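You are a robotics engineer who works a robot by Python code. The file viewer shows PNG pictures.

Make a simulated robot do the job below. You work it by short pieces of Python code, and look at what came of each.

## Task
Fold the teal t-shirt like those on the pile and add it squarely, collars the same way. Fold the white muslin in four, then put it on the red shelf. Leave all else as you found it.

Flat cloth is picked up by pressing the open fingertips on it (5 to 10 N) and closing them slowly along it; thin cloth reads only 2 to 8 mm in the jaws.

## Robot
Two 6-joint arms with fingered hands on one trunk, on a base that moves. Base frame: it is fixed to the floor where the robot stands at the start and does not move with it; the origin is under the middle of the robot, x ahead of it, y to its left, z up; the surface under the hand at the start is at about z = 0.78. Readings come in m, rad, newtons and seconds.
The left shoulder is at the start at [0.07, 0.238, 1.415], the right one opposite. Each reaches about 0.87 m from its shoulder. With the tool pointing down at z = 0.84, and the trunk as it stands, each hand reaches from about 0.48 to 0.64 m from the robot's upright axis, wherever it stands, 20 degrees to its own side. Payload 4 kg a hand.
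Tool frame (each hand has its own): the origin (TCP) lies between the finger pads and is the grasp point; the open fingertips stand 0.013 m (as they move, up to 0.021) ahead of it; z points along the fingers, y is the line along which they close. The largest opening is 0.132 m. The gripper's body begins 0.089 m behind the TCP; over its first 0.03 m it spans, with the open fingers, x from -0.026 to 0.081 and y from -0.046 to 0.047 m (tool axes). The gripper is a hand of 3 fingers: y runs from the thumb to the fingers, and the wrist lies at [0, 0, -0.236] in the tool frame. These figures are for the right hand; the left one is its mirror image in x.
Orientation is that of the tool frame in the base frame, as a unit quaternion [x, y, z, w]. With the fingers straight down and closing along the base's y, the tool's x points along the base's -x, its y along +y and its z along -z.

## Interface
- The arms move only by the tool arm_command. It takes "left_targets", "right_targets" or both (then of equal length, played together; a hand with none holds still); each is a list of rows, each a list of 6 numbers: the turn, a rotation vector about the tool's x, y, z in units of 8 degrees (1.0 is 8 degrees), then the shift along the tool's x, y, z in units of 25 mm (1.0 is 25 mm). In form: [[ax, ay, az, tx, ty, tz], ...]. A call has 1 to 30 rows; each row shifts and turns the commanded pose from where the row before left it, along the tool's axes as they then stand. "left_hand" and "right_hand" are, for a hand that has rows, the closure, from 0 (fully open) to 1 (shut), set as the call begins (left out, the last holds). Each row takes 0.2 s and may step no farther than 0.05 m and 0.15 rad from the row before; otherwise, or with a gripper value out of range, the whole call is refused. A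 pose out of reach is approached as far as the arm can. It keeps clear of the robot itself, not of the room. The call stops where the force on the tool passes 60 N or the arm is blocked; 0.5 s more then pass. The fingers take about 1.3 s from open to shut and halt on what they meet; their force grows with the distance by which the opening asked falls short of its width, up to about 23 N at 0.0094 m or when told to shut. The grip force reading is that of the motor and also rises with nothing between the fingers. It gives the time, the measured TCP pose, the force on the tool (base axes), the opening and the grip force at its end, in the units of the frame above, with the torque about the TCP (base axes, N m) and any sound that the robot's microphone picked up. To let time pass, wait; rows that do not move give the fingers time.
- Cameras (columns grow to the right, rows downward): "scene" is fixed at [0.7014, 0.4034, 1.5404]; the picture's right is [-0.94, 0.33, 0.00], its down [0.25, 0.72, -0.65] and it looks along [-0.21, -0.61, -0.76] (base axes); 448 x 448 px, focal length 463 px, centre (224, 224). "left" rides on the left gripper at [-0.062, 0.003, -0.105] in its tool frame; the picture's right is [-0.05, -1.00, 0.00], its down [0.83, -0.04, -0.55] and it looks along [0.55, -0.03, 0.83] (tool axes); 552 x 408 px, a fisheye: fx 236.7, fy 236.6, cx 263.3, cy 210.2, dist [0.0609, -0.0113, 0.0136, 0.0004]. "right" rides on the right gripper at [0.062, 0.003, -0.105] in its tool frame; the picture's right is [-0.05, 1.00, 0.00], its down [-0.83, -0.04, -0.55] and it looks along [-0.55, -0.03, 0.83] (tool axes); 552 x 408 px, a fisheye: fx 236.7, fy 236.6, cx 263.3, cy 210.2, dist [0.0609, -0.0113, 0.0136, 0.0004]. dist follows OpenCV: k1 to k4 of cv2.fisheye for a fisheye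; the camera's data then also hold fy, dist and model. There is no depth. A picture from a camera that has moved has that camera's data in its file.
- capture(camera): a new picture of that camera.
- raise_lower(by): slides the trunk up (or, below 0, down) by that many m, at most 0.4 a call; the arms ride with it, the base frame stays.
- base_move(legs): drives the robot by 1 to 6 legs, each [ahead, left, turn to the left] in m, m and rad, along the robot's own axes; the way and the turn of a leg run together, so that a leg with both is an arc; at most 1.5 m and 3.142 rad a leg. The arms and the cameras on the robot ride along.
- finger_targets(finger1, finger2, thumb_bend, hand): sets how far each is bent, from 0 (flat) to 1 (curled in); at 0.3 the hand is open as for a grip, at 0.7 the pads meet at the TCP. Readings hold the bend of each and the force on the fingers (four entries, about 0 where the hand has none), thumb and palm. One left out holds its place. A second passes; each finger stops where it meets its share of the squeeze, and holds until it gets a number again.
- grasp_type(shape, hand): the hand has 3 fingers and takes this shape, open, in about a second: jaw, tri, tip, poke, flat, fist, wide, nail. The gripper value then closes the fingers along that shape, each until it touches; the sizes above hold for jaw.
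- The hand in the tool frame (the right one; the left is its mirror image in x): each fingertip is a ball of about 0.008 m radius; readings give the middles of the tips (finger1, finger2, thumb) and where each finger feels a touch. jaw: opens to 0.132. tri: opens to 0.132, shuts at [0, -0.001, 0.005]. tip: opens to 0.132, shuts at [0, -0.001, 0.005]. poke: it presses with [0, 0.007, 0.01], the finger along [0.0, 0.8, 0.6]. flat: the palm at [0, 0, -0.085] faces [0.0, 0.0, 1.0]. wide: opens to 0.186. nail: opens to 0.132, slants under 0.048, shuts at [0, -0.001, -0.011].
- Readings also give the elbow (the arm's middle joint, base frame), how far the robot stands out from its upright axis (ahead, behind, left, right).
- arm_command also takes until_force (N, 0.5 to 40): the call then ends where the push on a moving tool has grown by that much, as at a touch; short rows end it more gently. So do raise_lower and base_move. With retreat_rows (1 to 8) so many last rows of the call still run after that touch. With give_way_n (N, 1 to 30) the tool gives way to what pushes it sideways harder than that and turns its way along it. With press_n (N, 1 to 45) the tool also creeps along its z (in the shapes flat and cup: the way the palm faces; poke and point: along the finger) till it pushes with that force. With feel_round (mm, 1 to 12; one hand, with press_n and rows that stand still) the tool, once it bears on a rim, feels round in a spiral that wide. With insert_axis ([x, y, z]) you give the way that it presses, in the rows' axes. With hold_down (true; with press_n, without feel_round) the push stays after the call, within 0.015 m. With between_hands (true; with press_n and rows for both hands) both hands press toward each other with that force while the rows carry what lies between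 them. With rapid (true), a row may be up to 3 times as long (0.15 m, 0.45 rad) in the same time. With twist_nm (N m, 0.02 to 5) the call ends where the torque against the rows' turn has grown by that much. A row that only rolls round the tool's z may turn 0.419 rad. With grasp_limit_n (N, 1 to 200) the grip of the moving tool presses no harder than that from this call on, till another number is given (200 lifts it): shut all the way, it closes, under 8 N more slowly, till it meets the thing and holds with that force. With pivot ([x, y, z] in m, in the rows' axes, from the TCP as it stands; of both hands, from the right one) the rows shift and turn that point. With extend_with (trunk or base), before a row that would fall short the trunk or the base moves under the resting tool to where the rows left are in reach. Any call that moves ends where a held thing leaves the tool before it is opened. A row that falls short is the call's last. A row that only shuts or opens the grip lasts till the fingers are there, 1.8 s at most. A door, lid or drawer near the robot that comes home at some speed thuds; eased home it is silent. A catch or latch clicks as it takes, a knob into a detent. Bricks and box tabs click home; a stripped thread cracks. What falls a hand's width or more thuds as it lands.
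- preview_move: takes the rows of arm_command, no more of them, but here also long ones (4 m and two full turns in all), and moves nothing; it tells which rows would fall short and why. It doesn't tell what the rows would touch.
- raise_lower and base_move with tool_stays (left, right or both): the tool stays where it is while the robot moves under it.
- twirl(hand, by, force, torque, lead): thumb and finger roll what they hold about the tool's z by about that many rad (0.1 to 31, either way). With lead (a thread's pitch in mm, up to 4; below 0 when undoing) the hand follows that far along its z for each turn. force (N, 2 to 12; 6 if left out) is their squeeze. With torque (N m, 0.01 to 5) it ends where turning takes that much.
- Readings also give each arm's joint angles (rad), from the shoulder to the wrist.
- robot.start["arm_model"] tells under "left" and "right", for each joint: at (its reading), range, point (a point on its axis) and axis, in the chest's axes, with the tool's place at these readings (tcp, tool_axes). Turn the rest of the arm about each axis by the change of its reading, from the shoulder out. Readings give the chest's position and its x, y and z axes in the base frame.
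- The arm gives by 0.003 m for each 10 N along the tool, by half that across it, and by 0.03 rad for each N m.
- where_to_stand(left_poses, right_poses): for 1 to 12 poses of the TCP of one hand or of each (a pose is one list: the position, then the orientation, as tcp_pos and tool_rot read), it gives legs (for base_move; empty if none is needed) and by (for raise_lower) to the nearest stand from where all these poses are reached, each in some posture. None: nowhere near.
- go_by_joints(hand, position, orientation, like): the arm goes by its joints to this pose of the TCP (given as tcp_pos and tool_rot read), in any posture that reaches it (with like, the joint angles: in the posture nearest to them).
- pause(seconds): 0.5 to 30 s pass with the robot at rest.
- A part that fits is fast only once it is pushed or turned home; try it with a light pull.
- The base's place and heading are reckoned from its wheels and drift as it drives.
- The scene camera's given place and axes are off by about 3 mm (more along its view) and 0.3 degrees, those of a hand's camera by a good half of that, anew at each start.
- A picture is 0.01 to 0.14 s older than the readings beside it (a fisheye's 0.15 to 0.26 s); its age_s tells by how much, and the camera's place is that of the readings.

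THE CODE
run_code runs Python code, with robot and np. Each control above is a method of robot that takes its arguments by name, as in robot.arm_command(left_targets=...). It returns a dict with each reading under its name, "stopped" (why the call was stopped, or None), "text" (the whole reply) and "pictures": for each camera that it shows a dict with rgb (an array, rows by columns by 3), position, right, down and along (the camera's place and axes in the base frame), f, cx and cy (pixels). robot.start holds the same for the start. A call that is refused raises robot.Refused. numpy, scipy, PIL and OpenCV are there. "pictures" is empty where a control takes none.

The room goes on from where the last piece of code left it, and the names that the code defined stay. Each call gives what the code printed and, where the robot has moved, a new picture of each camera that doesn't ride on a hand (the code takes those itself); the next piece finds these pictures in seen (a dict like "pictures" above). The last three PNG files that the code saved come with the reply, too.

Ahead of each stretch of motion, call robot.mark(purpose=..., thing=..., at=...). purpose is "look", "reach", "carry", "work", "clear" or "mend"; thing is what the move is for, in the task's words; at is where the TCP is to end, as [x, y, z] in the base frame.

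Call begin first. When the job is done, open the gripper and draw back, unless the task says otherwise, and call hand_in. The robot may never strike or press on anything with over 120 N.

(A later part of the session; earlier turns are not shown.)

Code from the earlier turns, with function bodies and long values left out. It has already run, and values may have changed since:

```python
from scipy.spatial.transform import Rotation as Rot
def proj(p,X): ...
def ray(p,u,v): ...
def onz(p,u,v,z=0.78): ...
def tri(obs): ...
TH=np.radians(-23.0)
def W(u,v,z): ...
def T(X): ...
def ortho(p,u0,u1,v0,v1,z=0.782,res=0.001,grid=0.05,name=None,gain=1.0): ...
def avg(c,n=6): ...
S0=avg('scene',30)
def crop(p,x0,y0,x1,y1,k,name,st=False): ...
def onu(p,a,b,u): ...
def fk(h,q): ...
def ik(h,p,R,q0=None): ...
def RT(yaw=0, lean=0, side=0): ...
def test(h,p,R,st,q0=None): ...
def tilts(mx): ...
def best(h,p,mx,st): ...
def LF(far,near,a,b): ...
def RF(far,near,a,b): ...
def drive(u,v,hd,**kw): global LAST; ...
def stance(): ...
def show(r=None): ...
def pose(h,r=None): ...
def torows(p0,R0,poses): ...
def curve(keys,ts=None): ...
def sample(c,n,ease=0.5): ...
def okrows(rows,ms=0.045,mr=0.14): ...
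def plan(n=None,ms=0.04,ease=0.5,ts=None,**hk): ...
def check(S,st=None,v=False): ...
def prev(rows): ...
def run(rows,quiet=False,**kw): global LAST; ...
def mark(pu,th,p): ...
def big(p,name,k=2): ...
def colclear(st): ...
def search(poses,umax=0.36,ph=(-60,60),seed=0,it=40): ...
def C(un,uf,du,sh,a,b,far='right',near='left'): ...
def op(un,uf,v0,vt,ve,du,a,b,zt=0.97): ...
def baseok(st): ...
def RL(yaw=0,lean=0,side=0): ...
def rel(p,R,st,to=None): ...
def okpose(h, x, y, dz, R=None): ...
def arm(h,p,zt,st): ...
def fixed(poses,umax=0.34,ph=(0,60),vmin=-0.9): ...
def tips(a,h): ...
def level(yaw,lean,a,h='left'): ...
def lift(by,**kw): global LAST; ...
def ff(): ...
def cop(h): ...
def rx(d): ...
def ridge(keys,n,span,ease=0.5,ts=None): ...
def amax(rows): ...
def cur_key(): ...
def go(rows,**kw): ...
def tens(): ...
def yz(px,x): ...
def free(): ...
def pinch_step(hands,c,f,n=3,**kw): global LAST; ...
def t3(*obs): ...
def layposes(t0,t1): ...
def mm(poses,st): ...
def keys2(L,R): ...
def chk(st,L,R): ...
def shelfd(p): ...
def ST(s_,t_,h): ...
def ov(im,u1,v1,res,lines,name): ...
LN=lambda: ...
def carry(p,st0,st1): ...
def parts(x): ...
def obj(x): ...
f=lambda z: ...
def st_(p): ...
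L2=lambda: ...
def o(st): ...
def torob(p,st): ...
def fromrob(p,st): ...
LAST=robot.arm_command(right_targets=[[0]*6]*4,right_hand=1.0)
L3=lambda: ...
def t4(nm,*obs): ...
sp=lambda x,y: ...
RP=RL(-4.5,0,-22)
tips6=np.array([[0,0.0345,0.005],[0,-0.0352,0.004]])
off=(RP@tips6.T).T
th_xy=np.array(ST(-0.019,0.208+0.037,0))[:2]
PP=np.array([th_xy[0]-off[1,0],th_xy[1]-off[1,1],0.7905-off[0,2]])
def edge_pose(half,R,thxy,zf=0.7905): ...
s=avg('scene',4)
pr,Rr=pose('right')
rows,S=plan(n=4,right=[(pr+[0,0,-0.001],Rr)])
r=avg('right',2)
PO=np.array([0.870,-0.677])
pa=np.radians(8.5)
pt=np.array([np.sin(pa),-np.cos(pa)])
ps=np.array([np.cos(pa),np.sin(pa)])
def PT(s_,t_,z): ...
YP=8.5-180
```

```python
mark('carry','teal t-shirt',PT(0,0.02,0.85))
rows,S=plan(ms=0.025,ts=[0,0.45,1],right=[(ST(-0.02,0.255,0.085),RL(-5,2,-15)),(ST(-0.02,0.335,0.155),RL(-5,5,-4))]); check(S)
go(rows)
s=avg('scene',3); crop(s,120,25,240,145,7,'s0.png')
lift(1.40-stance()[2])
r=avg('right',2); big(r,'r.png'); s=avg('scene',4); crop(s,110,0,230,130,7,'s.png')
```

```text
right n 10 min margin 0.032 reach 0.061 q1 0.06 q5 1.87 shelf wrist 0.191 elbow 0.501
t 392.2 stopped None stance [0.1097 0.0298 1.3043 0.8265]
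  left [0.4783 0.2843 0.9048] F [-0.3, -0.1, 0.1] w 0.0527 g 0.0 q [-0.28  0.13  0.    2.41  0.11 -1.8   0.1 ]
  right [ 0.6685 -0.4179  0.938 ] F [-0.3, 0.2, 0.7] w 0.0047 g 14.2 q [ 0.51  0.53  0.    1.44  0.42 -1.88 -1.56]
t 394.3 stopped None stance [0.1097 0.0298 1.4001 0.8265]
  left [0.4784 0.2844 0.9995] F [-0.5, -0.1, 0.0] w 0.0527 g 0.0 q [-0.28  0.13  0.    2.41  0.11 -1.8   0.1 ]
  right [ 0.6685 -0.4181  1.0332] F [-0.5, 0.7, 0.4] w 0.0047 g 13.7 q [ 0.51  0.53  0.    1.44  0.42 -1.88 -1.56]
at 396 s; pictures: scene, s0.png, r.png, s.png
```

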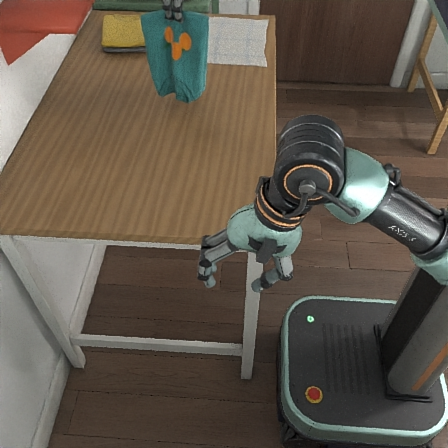

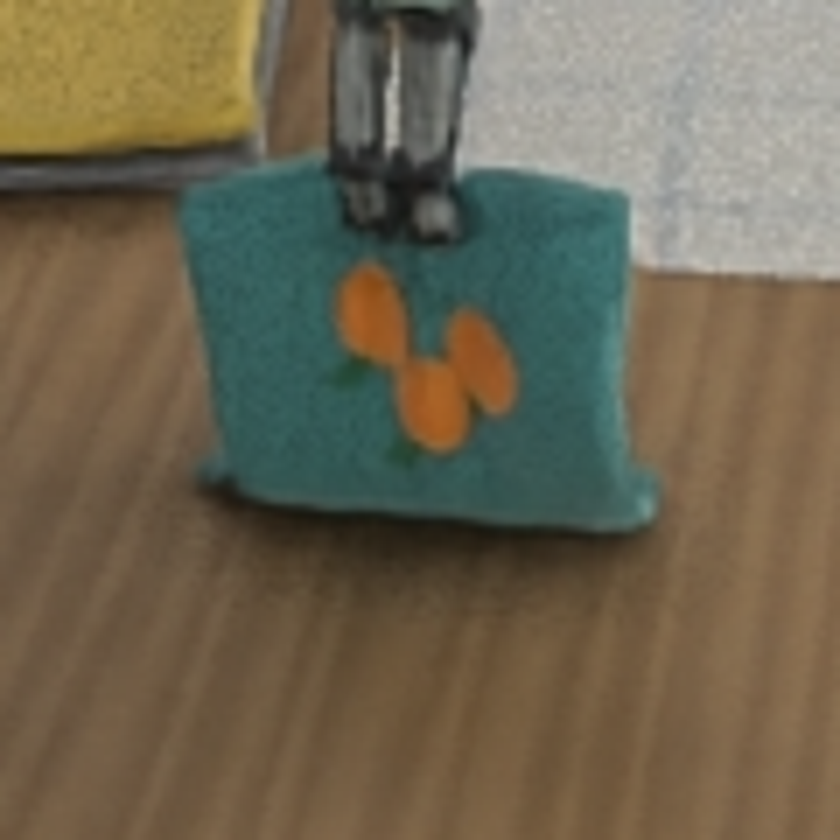

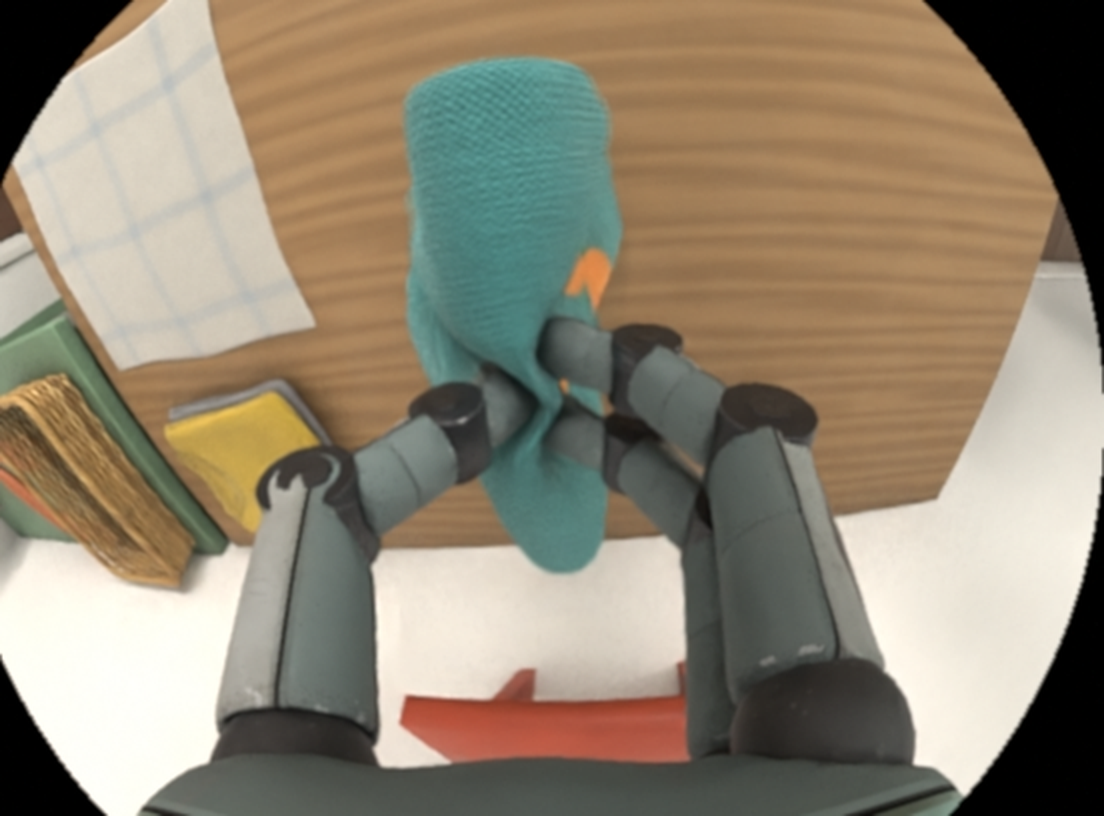

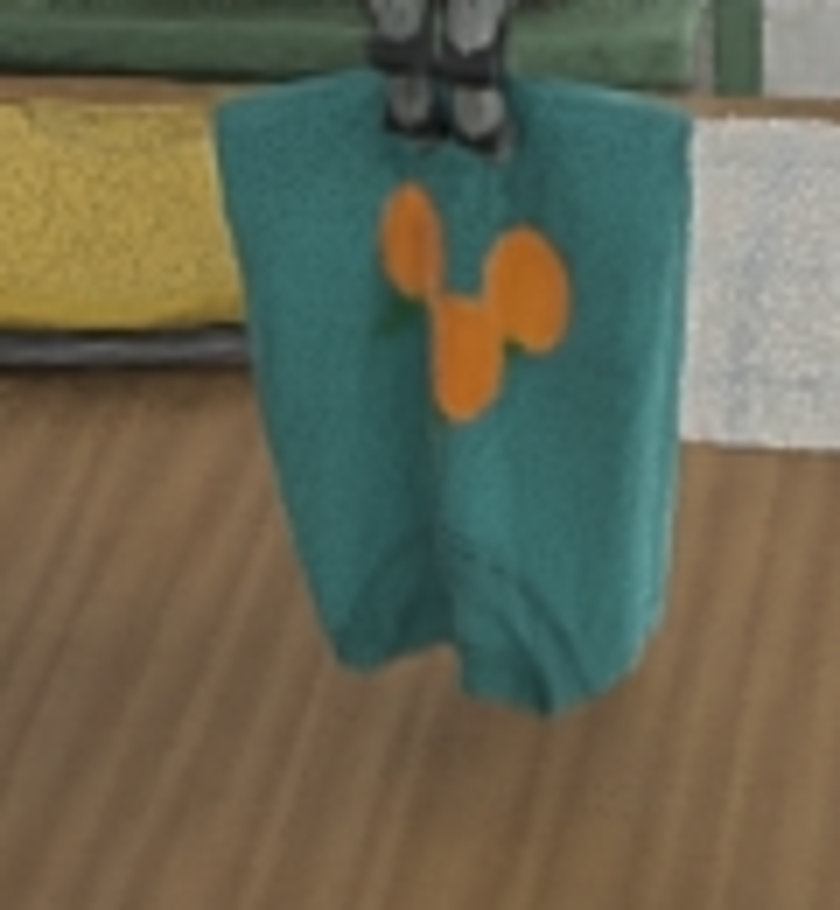

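```python
d=ray(s,110+548/7,715/7); 
for vv in (-0.40,-0.42):
    P0=T(s['position']); D=T(s['position']+d)-P0; k=(vv-P0[1])/D[1]; print(vv,P0+k*D)
sP=np.array([0.28,-0.52,1.40,8.0])
PPo=[('right',PT(0,0.222,1.075),RL(YP,-10,0)),('right',PT(0,0.222,1.02),RL(YP,-8,0)),('right',PT(0,0.10,0.95),RL(YP,-5,10)),('right',PT(0,0.018,0.85),RL(YP,-4,16))]
print([(round(a['m'],3),round(a['sh'],3)) for a in [arm(h,p,R[:,2],sP) for h,p,R in PPo]],baseok(sP),colclear(sP))
b=rel(PPo[0][1],PPo[0][2],sP); pr,Rr=pose('right'); print(b[0])
mid=0.5*(pr+b[0])
Rm=Rot.from_euler('y',-8,degrees=True).as_matrix()@RL(-92)
rows,S=plan(ms=0.03,ts=[0,0.5,1],right=[(mid,Rm),b]); check(S); prev(rows)
```

```text
-0.4 [ 0.6509 -0.4     0.8067]
-0.42 [ 0.654  -0.42    0.7927]
[(np.float64(0.039), np.float64(0.382)), (np.float64(0.062), np.float64(0.354)), (np.float64(0.065), np.float64(0.176)), (np.float64(0.048), np.float64(0.043))] 0.16452335637837848 0.18396106405001056
[ 0.6806 -0.4216  1.0751]
right n 28 min margin 0.034 reach 0.112 q1 0.52 q5 1.87 shelf wrist 0.297 elbow 0.530
every row is in reach
right fingertips at the last pose, as now bent (base frame): [[0.47, -0.667, 1.075], [0.448, -0.657, 1.07], [0.464, -0.648, 1.074]]
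at 397 s; pictures: scene
```

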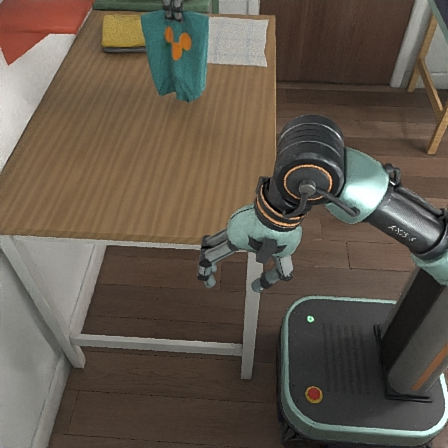

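```python
go(rows)
r=avg('right',2); big(r,'r.png'); s=avg('scene',4); crop(s,110,0,230,130,7,'s.png')
```

```text
t 402.9 stopped None stance [0.1097 0.0298 1.4001 0.8265]
  left [0.4785 0.2844 1.0002] F [0.4, 0.3, -0.3] w 0.0527 g 0.0 q [-0.28  0.13  0.    2.41  0.11 -1.8   0.1 ]
  right [ 0.6802 -0.4215  1.076 ] F [1.0, -1.0, 1.1] w 0.0047 g 13.8 q [ 0.53  0.63  0.    1.49  0.61 -1.86  1.51]
at 404 s; pictures: scene, r.png, s.png
```

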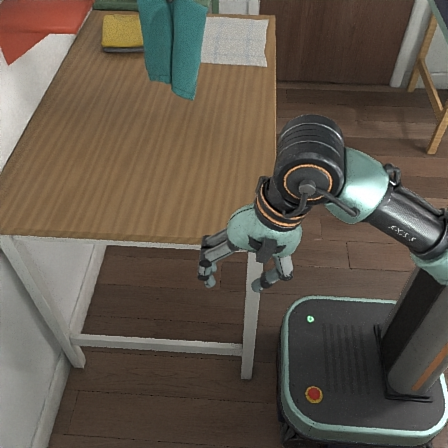

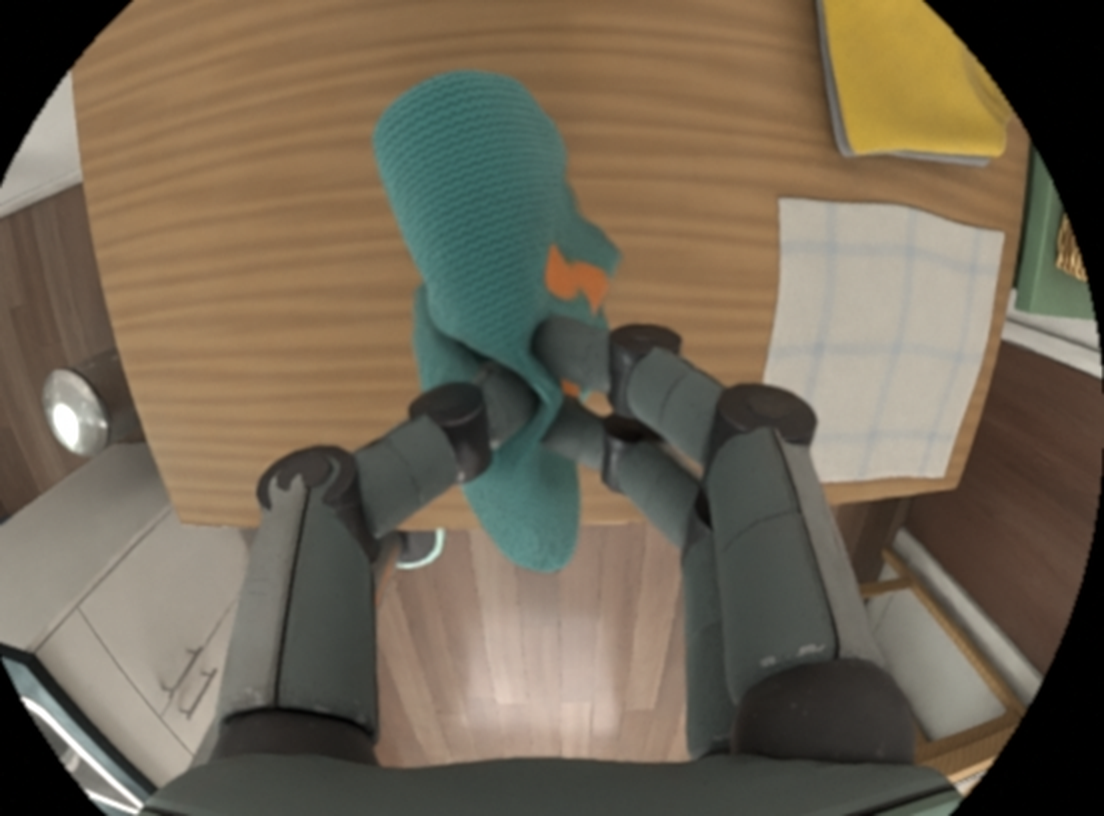

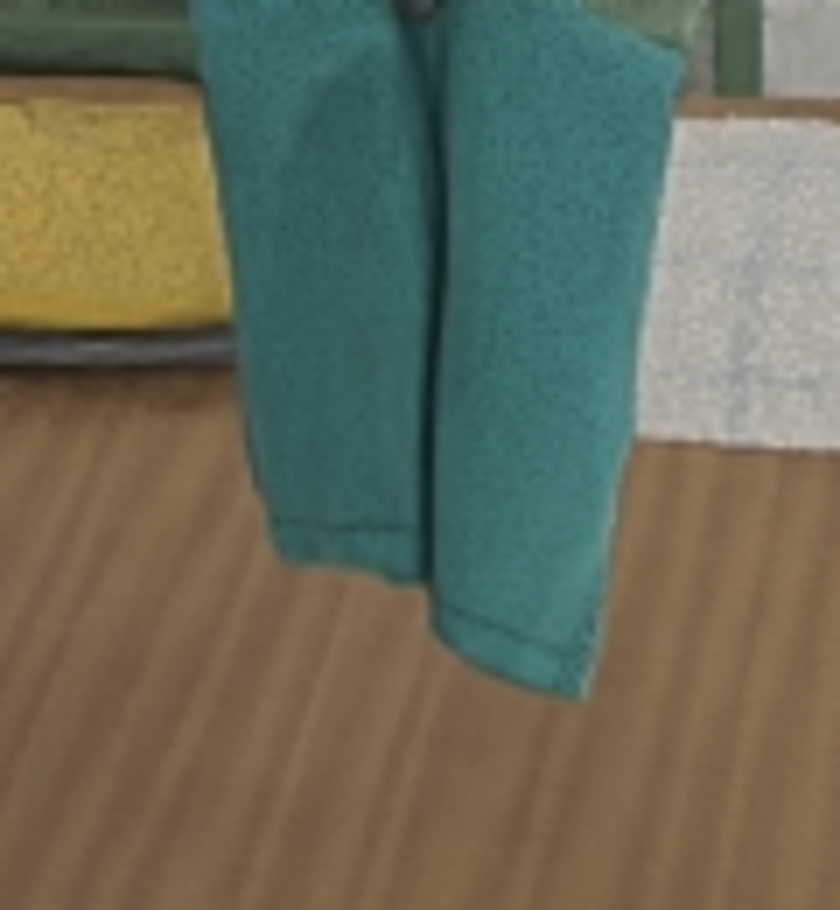

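```python
def drive2(goals,**kw):
    global LAST
    x,y,h=LAST['robot x, y, heading']; legs=[]
    for u,v,hd in goals:
        g=W(u,v,0); th=np.radians(hd)+TH-h
        d=np.array([[np.cos(h),np.sin(h)],[-np.sin(h),np.cos(h)]])@(g[:2]-[x,y])
        if abs(th)>1e-4:
            M=np.array([[np.sin(th),-(1-np.cos(th))],[1-np.cos(th),np.sin(th)]])/th; d=np.linalg.solve(M,d)
        legs.append([float(d[0]),float(d[1]),float(th)]); x,y,h=g[0],g[1],h+th
    LAST=robot.base_move(legs=legs,**kw); show(); return LAST
drive2([(0.13,-0.29,2.0),(0.28,-0.52,8.0)])
r=avg('right',4); big(r,'r.png'); l=avg('left',4); big(l,'l.png'); s=avg('scene',4); crop(s,60,0,200,90,7,'s.png')
```

```text
t 408.2 stopped None stance [ 0.2693 -0.5084  1.4     8.3323]
  left [ 0.6064 -0.2144  1.0002] F [-0.4, 0.3, 0.0] w 0.0527 g 0.0 q [-0.28  0.13  0.    2.41  0.11 -1.8   0.1 ]
  right [ 0.897  -0.8888  1.0749] F [1.1, -0.9, 0.9] w 0.0047 g 13.8 q [ 0.53  0.62  0.    1.48  0.61 -1.86  1.51]
at 411 s; pictures: scene, r.png, l.png, s.png
```

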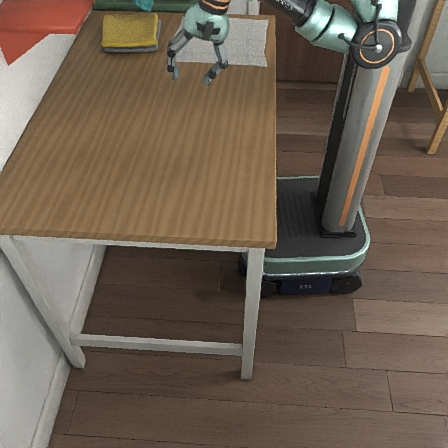

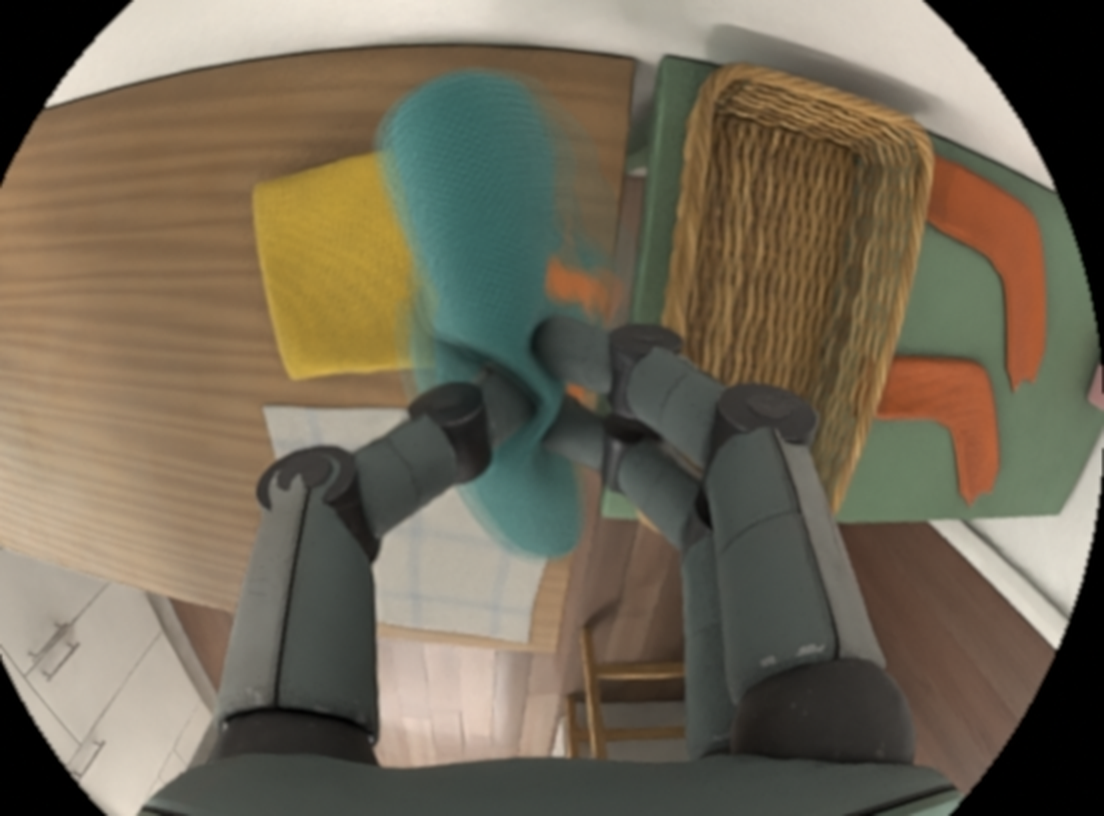

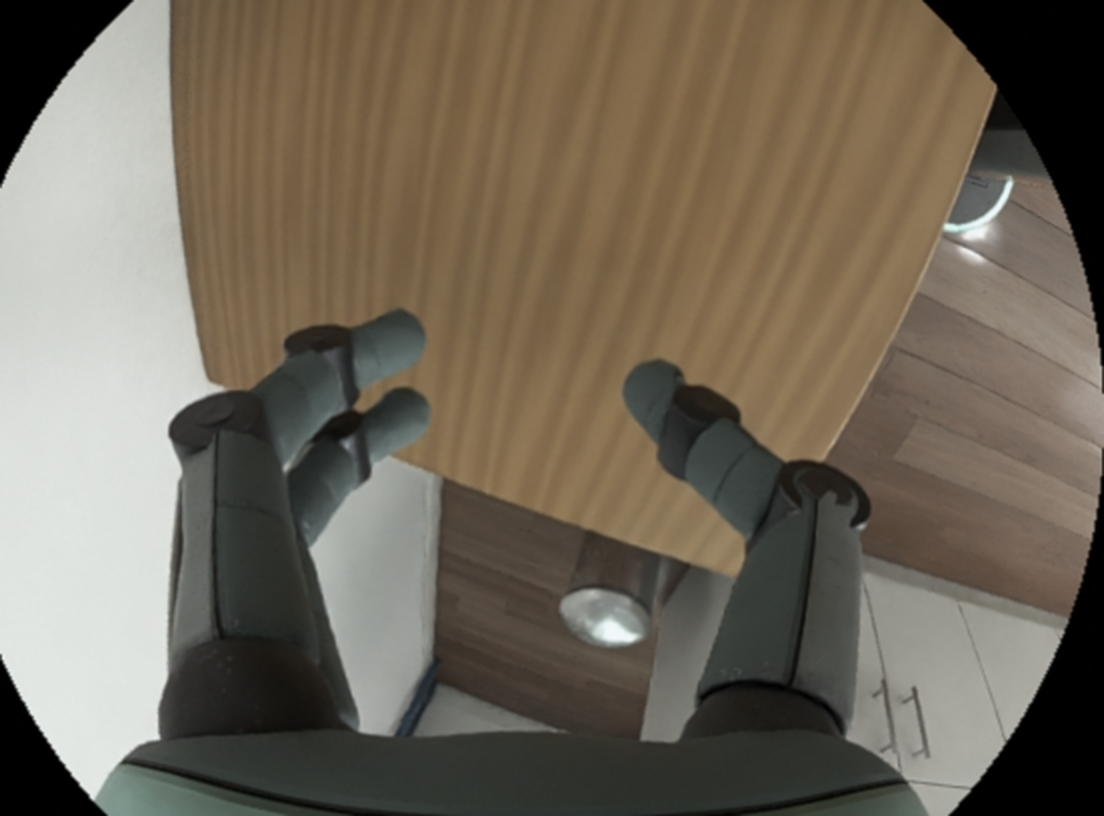

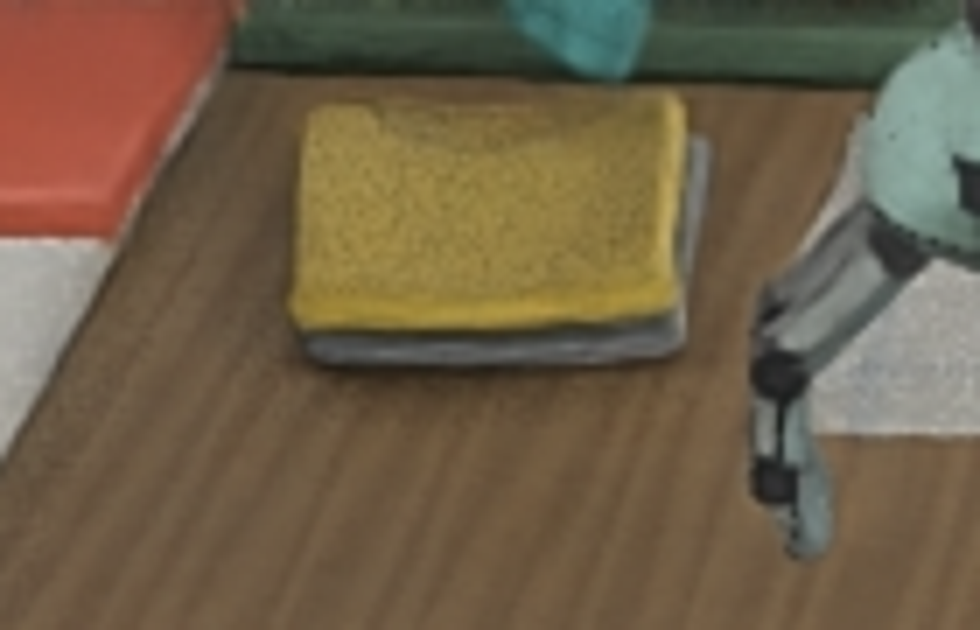

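```python
LAST=robot.pause(seconds=2.0); show()
r=avg('right',4); s=avg('scene',4)
big(r,'r.png')
PLn=lambda:[[PT(-0.089,0,0),PT(0.089,0,0),PT(0.089,0.22,0),PT(-0.089,0.22,0),PT(-0.089,0,0)]]
ov(ortho(r,0.70,1.09,-1.02,-0.6,z=0.815,res=0.0005,gain=1.3),1.09,-0.6,0.0005,PLn(),'or.png')
print('muslin far-left corner  hand',np.round(T(onz(r,264/2,406/2,0.782)),3),'scene',np.round(T(onz(S0,169.8,61.7,0.782)),3))
print('table far-right corner hand',np.round(T(onz(r,634/2,59/2,0.78)),3),'scene',np.round(T(onz(S0,92.5,9.7,0.78)),3))
t3((r,256/2,187/2),(s,60+292/7,305/7)); t3((r,294/2,377/2),(s,60+678/7,290/7))
```

```text
t 414.3 stopped None stance [ 0.2694 -0.5085  1.4001  8.3323]
  left [ 0.605  -0.2136  1.0003] F [0.2, 0.1, 0.0] w 0.0527 g 0.1 q [-0.28  0.13  0.    2.41  0.11 -1.8   0.1 ]
  right [ 0.8955 -0.888   1.076 ] F [1.1, -0.6, 1.2] w 0.0047 g 13.8 q [ 0.53  0.62  0.    1.49  0.61 -1.86  1.51]
muslin far-left corner  hand [ 0.743 -0.63   0.782] scene [ 0.737 -0.64   0.782]
table far-right corner hand [ 1.085 -0.953  0.78 ] scene [ 1.061 -0.971  0.78 ]
[ 0.9506 -0.6613  0.8229] [0.0052 0.0052]
[ 0.7861 -0.6888  0.8183] [0.0058 0.0058]
at 414 s; pictures: scene, r.png, or.png
```

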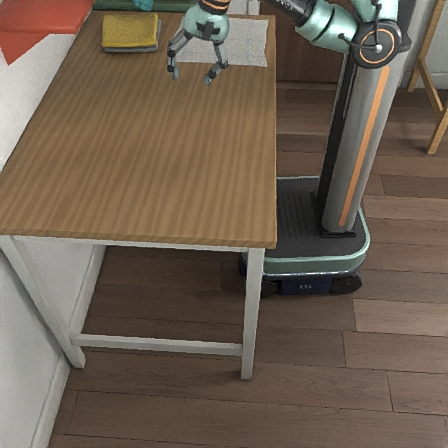

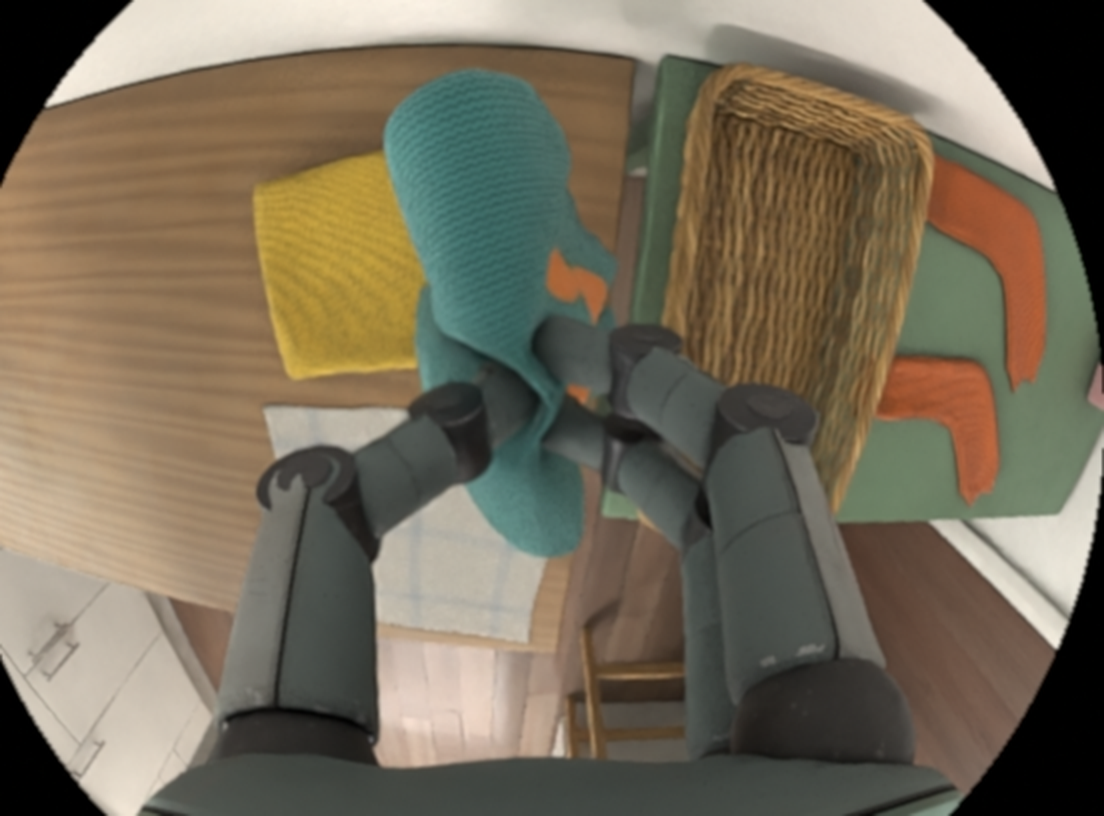

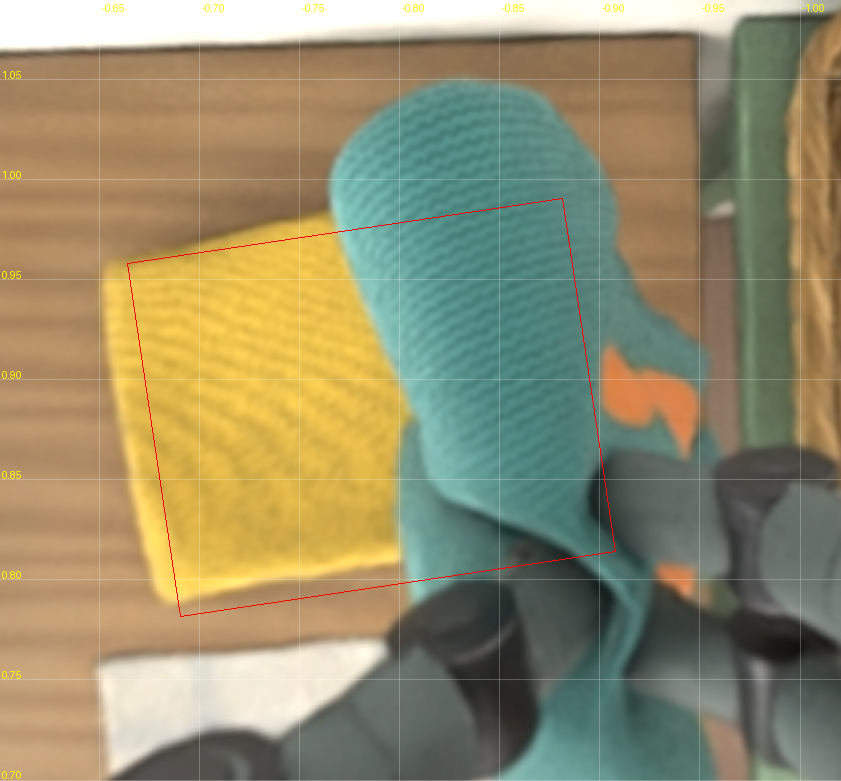

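```python
PO=np.array([0.874,-0.664]); pa=np.radians(10.3); pt=np.array([np.sin(pa),-np.cos(pa)]); ps=np.array([np.cos(pa),np.sin(pa)])
def pst(p): return np.round([(p[:2]-PO)@ps,(p[:2]-PO)@pt,p[2]],3)
print('tcp',pst(pose('right')[0]))
for z in (1.06,1.07,1.08):
    a=T(onz(r,470/2,75/2,z)); b=T(onz(r,545/2,553/2,z)); print(z,pst(a),pst(b),np.linalg.norm(a-b).round(3),np.degrees(np.arctan2(a[1]-b[1],a[0]-b[0])).round(1))
crop(s,120,0,180,30,14,'s.png',True)
```

```text
tcp [-0.019  0.224  1.076]
1.06 [0.062 0.216 1.06 ] [-0.087  0.225  1.06 ] 0.15 13.9
1.07 [0.059 0.217 1.07 ] [-0.079  0.226  1.07 ] 0.138 13.9
1.08 [0.056 0.218 1.08 ] [-0.07   0.226  1.08 ] 0.127 13.9
at 414 s; pictures: s.png
```

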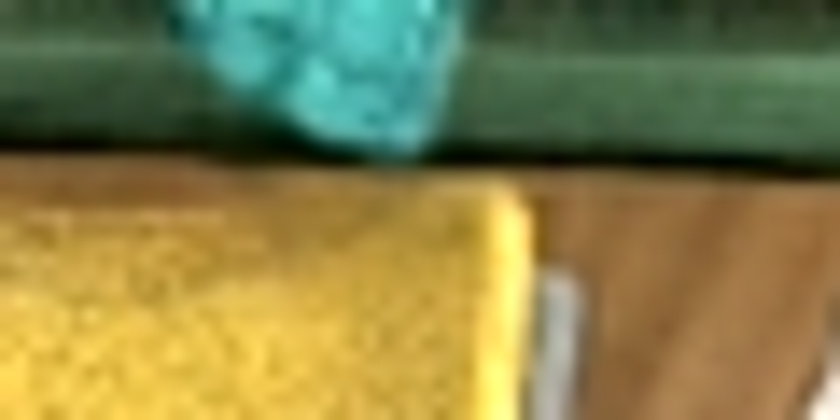

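```python
YP=7.5-180
rows,S=plan(ms=0.018,ts=[0,0.3,0.6,1],right=[(PT(-0.002,0.222,1.04),RL(YP,-4,2)),(PT(0,0.18,1.008),RL(YP,-3,7)),(PT(0,0.115,0.965),RL(YP,-2,13))]); check(S)
mark('carry','teal t-shirt',PT(0,0.012,0.85))
go(rows)
r=avg('right',3); big(r,'r.png'); s=avg('scene',4); crop(s,80,0,180,65,9,'s.png',True)
ov(ortho(r,0.70,1.09,-1.02,-0.6,z=0.83,res=0.0005,gain=1.3),1.09,-0.6,0.0005,PLn(),'or.png')
```

```text
right n 15 min margin 0.040 reach 0.080 q1 0.15 q5 1.84 shelf wrist 0.237 elbow 0.384
t 417.8 stopped None stance [ 0.2694 -0.5085  1.4001  8.3323]
  left [ 0.6048 -0.2128  1.    ] F [0.0, -0.3, 0.0] w 0.0527 g 0.1 q [-0.28  0.13  0.    2.41  0.11 -1.8   0.1 ]
  right [ 0.8948 -0.7764  0.9646] F [1.0, -0.7, 1.3] w 0.0047 g 14.2 q [ 0.53  0.13  0.    1.31 -0.12 -1.79  1.49]
at 418 s; pictures: scene, r.png, s.png, or.png
```

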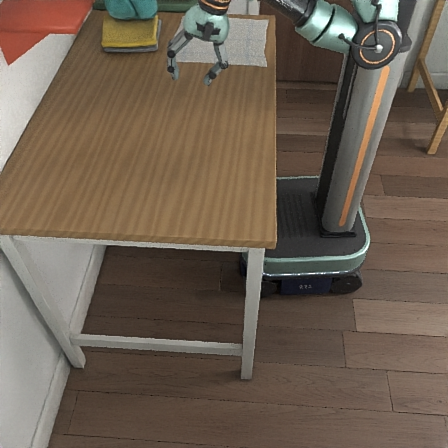

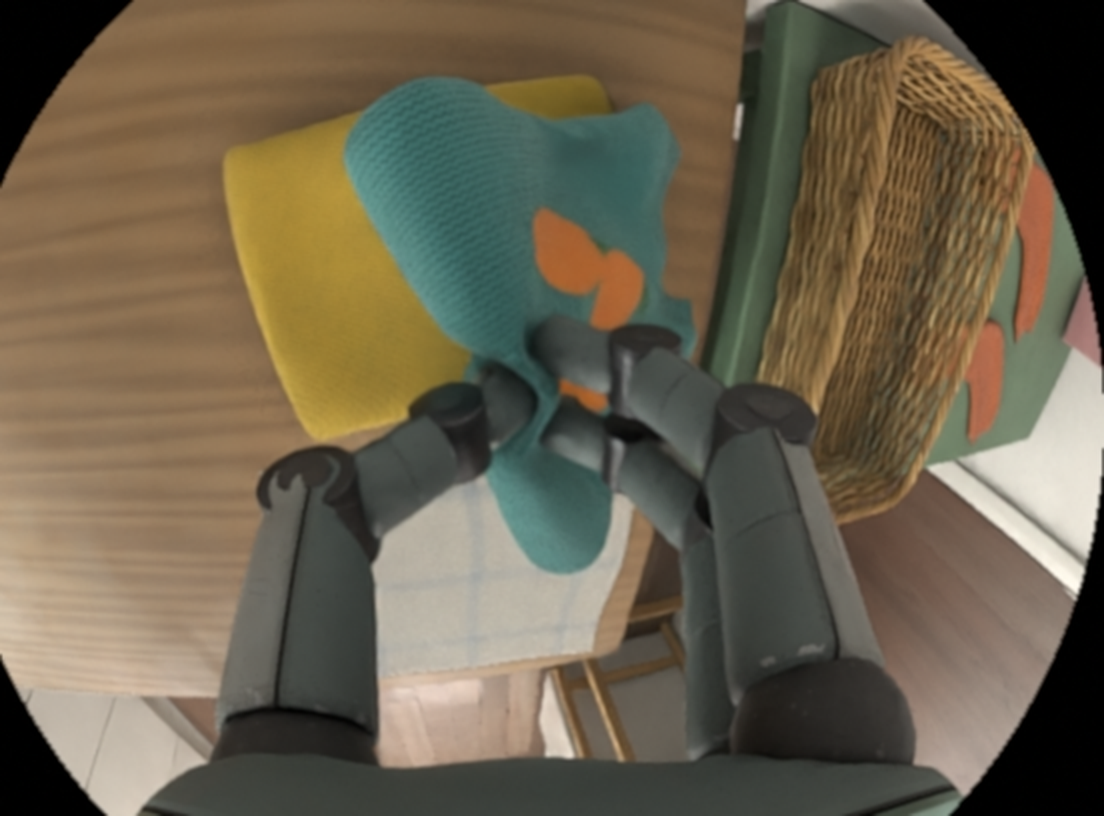

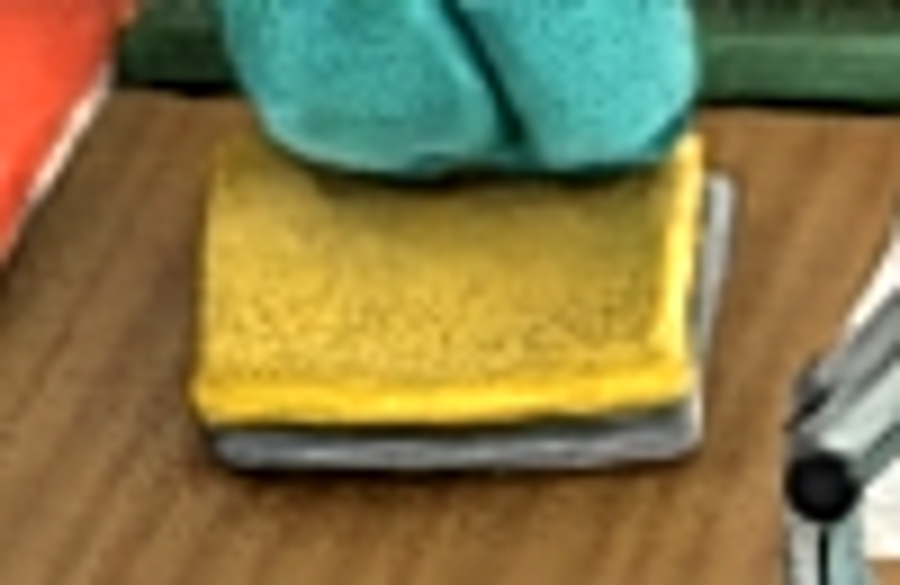

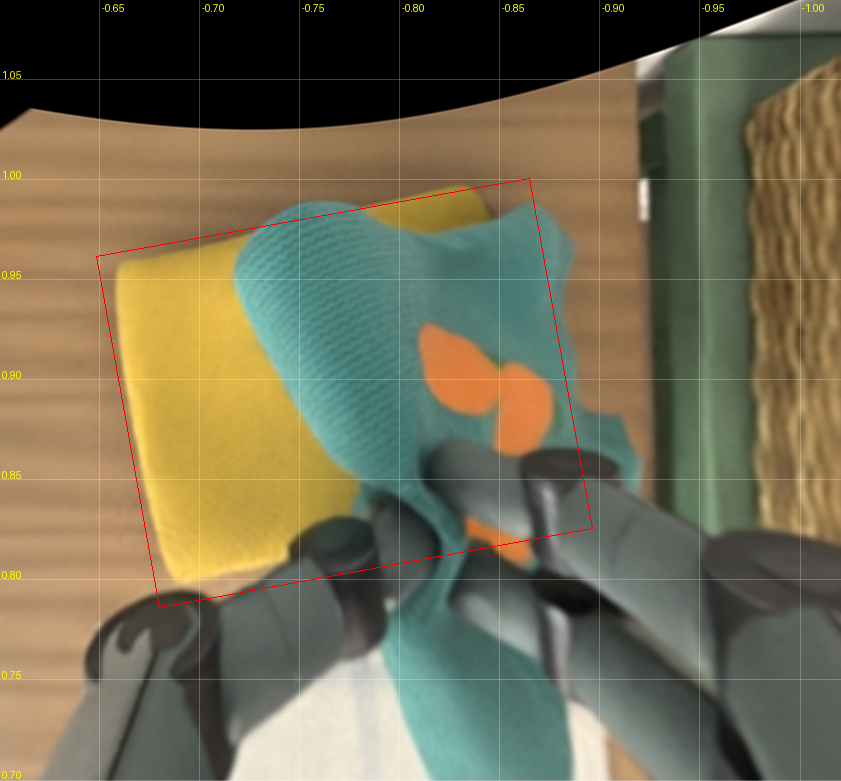

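```python
rows,S=plan(ms=0.018,ts=[0,0.5,1],right=[(PT(0.002,0.052,0.912),RL(YP,-4,15)),(PT(0.002,0.012,0.86),RL(YP,-5,15))]); check(S)
go(rows)
r=avg('right',3); big(r,'r.png'); s=avg('scene',4); crop(s,80,0,180,65,9,'s.png',True)
ov(ortho(r,0.70,1.05,-0.98,-0.6,z=0.835,res=0.0005,gain=1.3),1.05,-0.6,0.0005,PLn(),'or.png')
```

```text
right n 11 min margin 0.046 reach 0.054 q1 -0.09 q5 1.75 shelf wrist 0.095 elbow 0.365
t 420.8 stopped None stance [ 0.2694 -0.5085  1.4001  8.3323]
  left [ 0.6048 -0.2127  1.    ] F [-0.3, 0.1, -0.3] w 0.0527 g 0.0 q [-0.28  0.13  0.    2.41  0.11 -1.8   0.1 ]
  right [ 0.878  -0.6754  0.8604] F [1.1, -1.0, 1.7] w 0.0047 g 13.9 q [ 0.46 -0.11  0.    1.08 -0.36 -1.47  1.66]
at 421 s; pictures: scene, r.png, s.png, or.png
```

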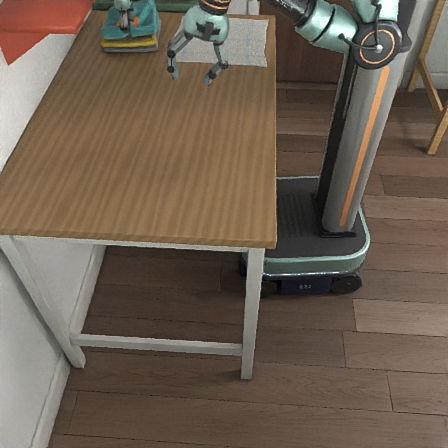

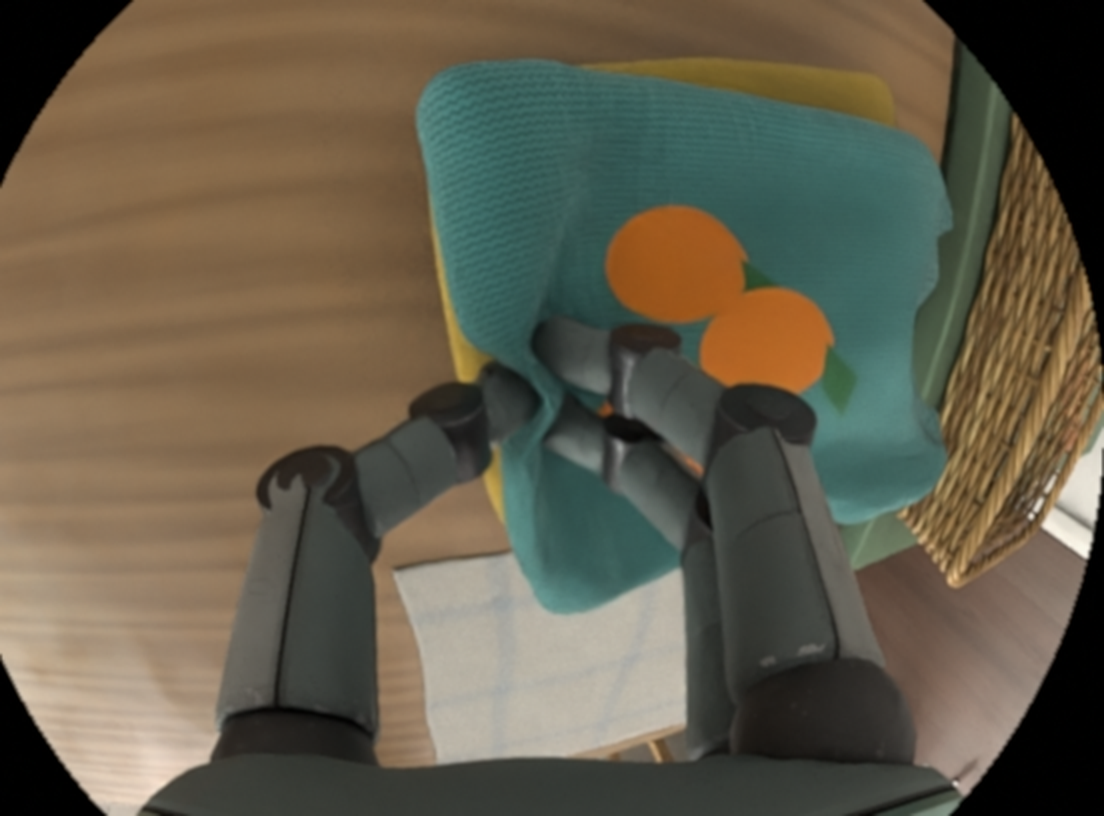

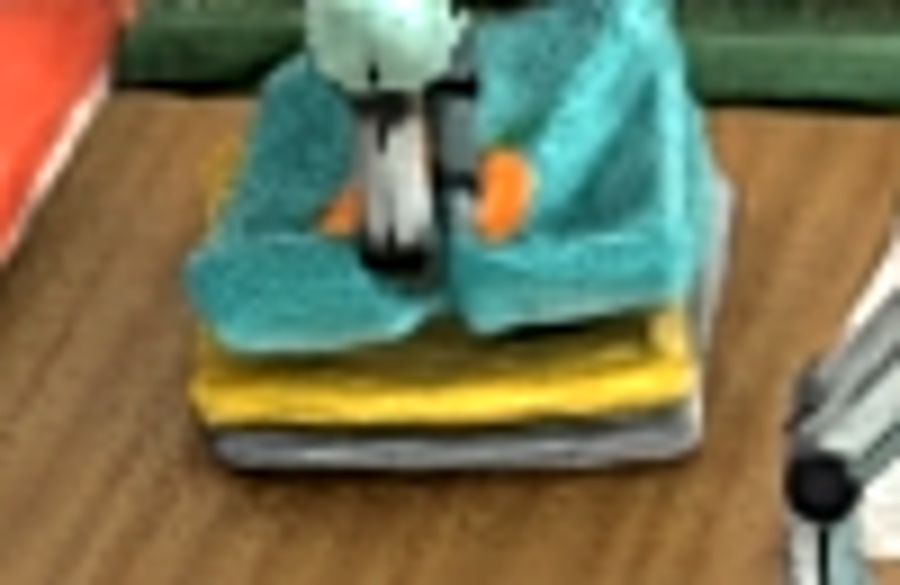

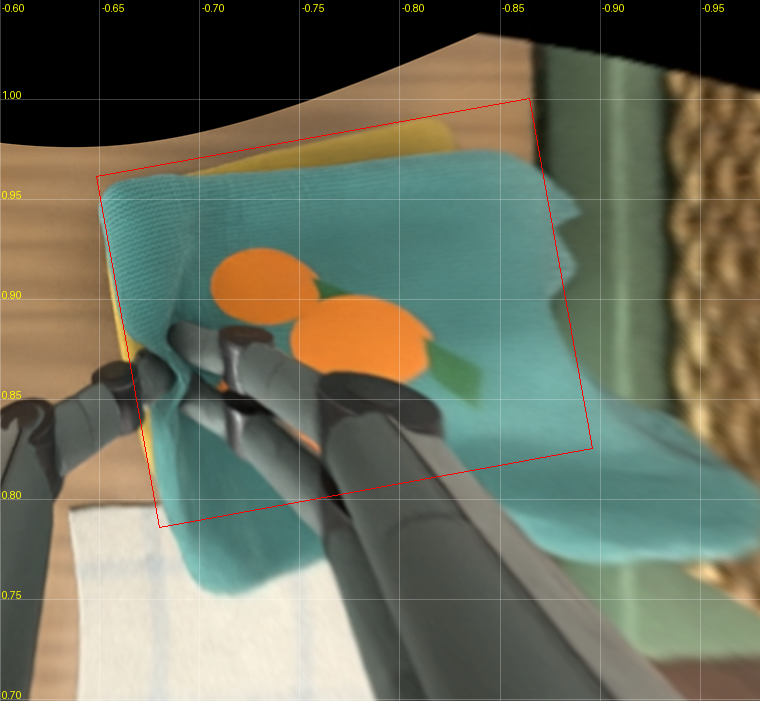

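```python
show()
ps=avg('scene',4); pr=avg('right',3); pl=avg('left',3)
crop(ps,150,100,400,300,4,'a.png',20)
big(pr,'b.png'); big(pl,'c.png')
```

```text
t 420.8 stopped None stance [ 0.2694 -0.5085  1.4001  8.3323]
  left [ 0.6048 -0.2127  1.    ] F [-0.3, 0.1, -0.3] w 0.0527 g 0.0 q [-0.28  0.13  0.    2.41  0.11 -1.8   0.1 ]
  right [ 0.878  -0.6754  0.8604] F [1.1, -1.0, 1.7] w 0.0047 g 13.9 q [ 0.46 -0.11  0.    1.08 -0.36 -1.47  1.66]
at 421 s; pictures: a.png, b.png, c.png
```

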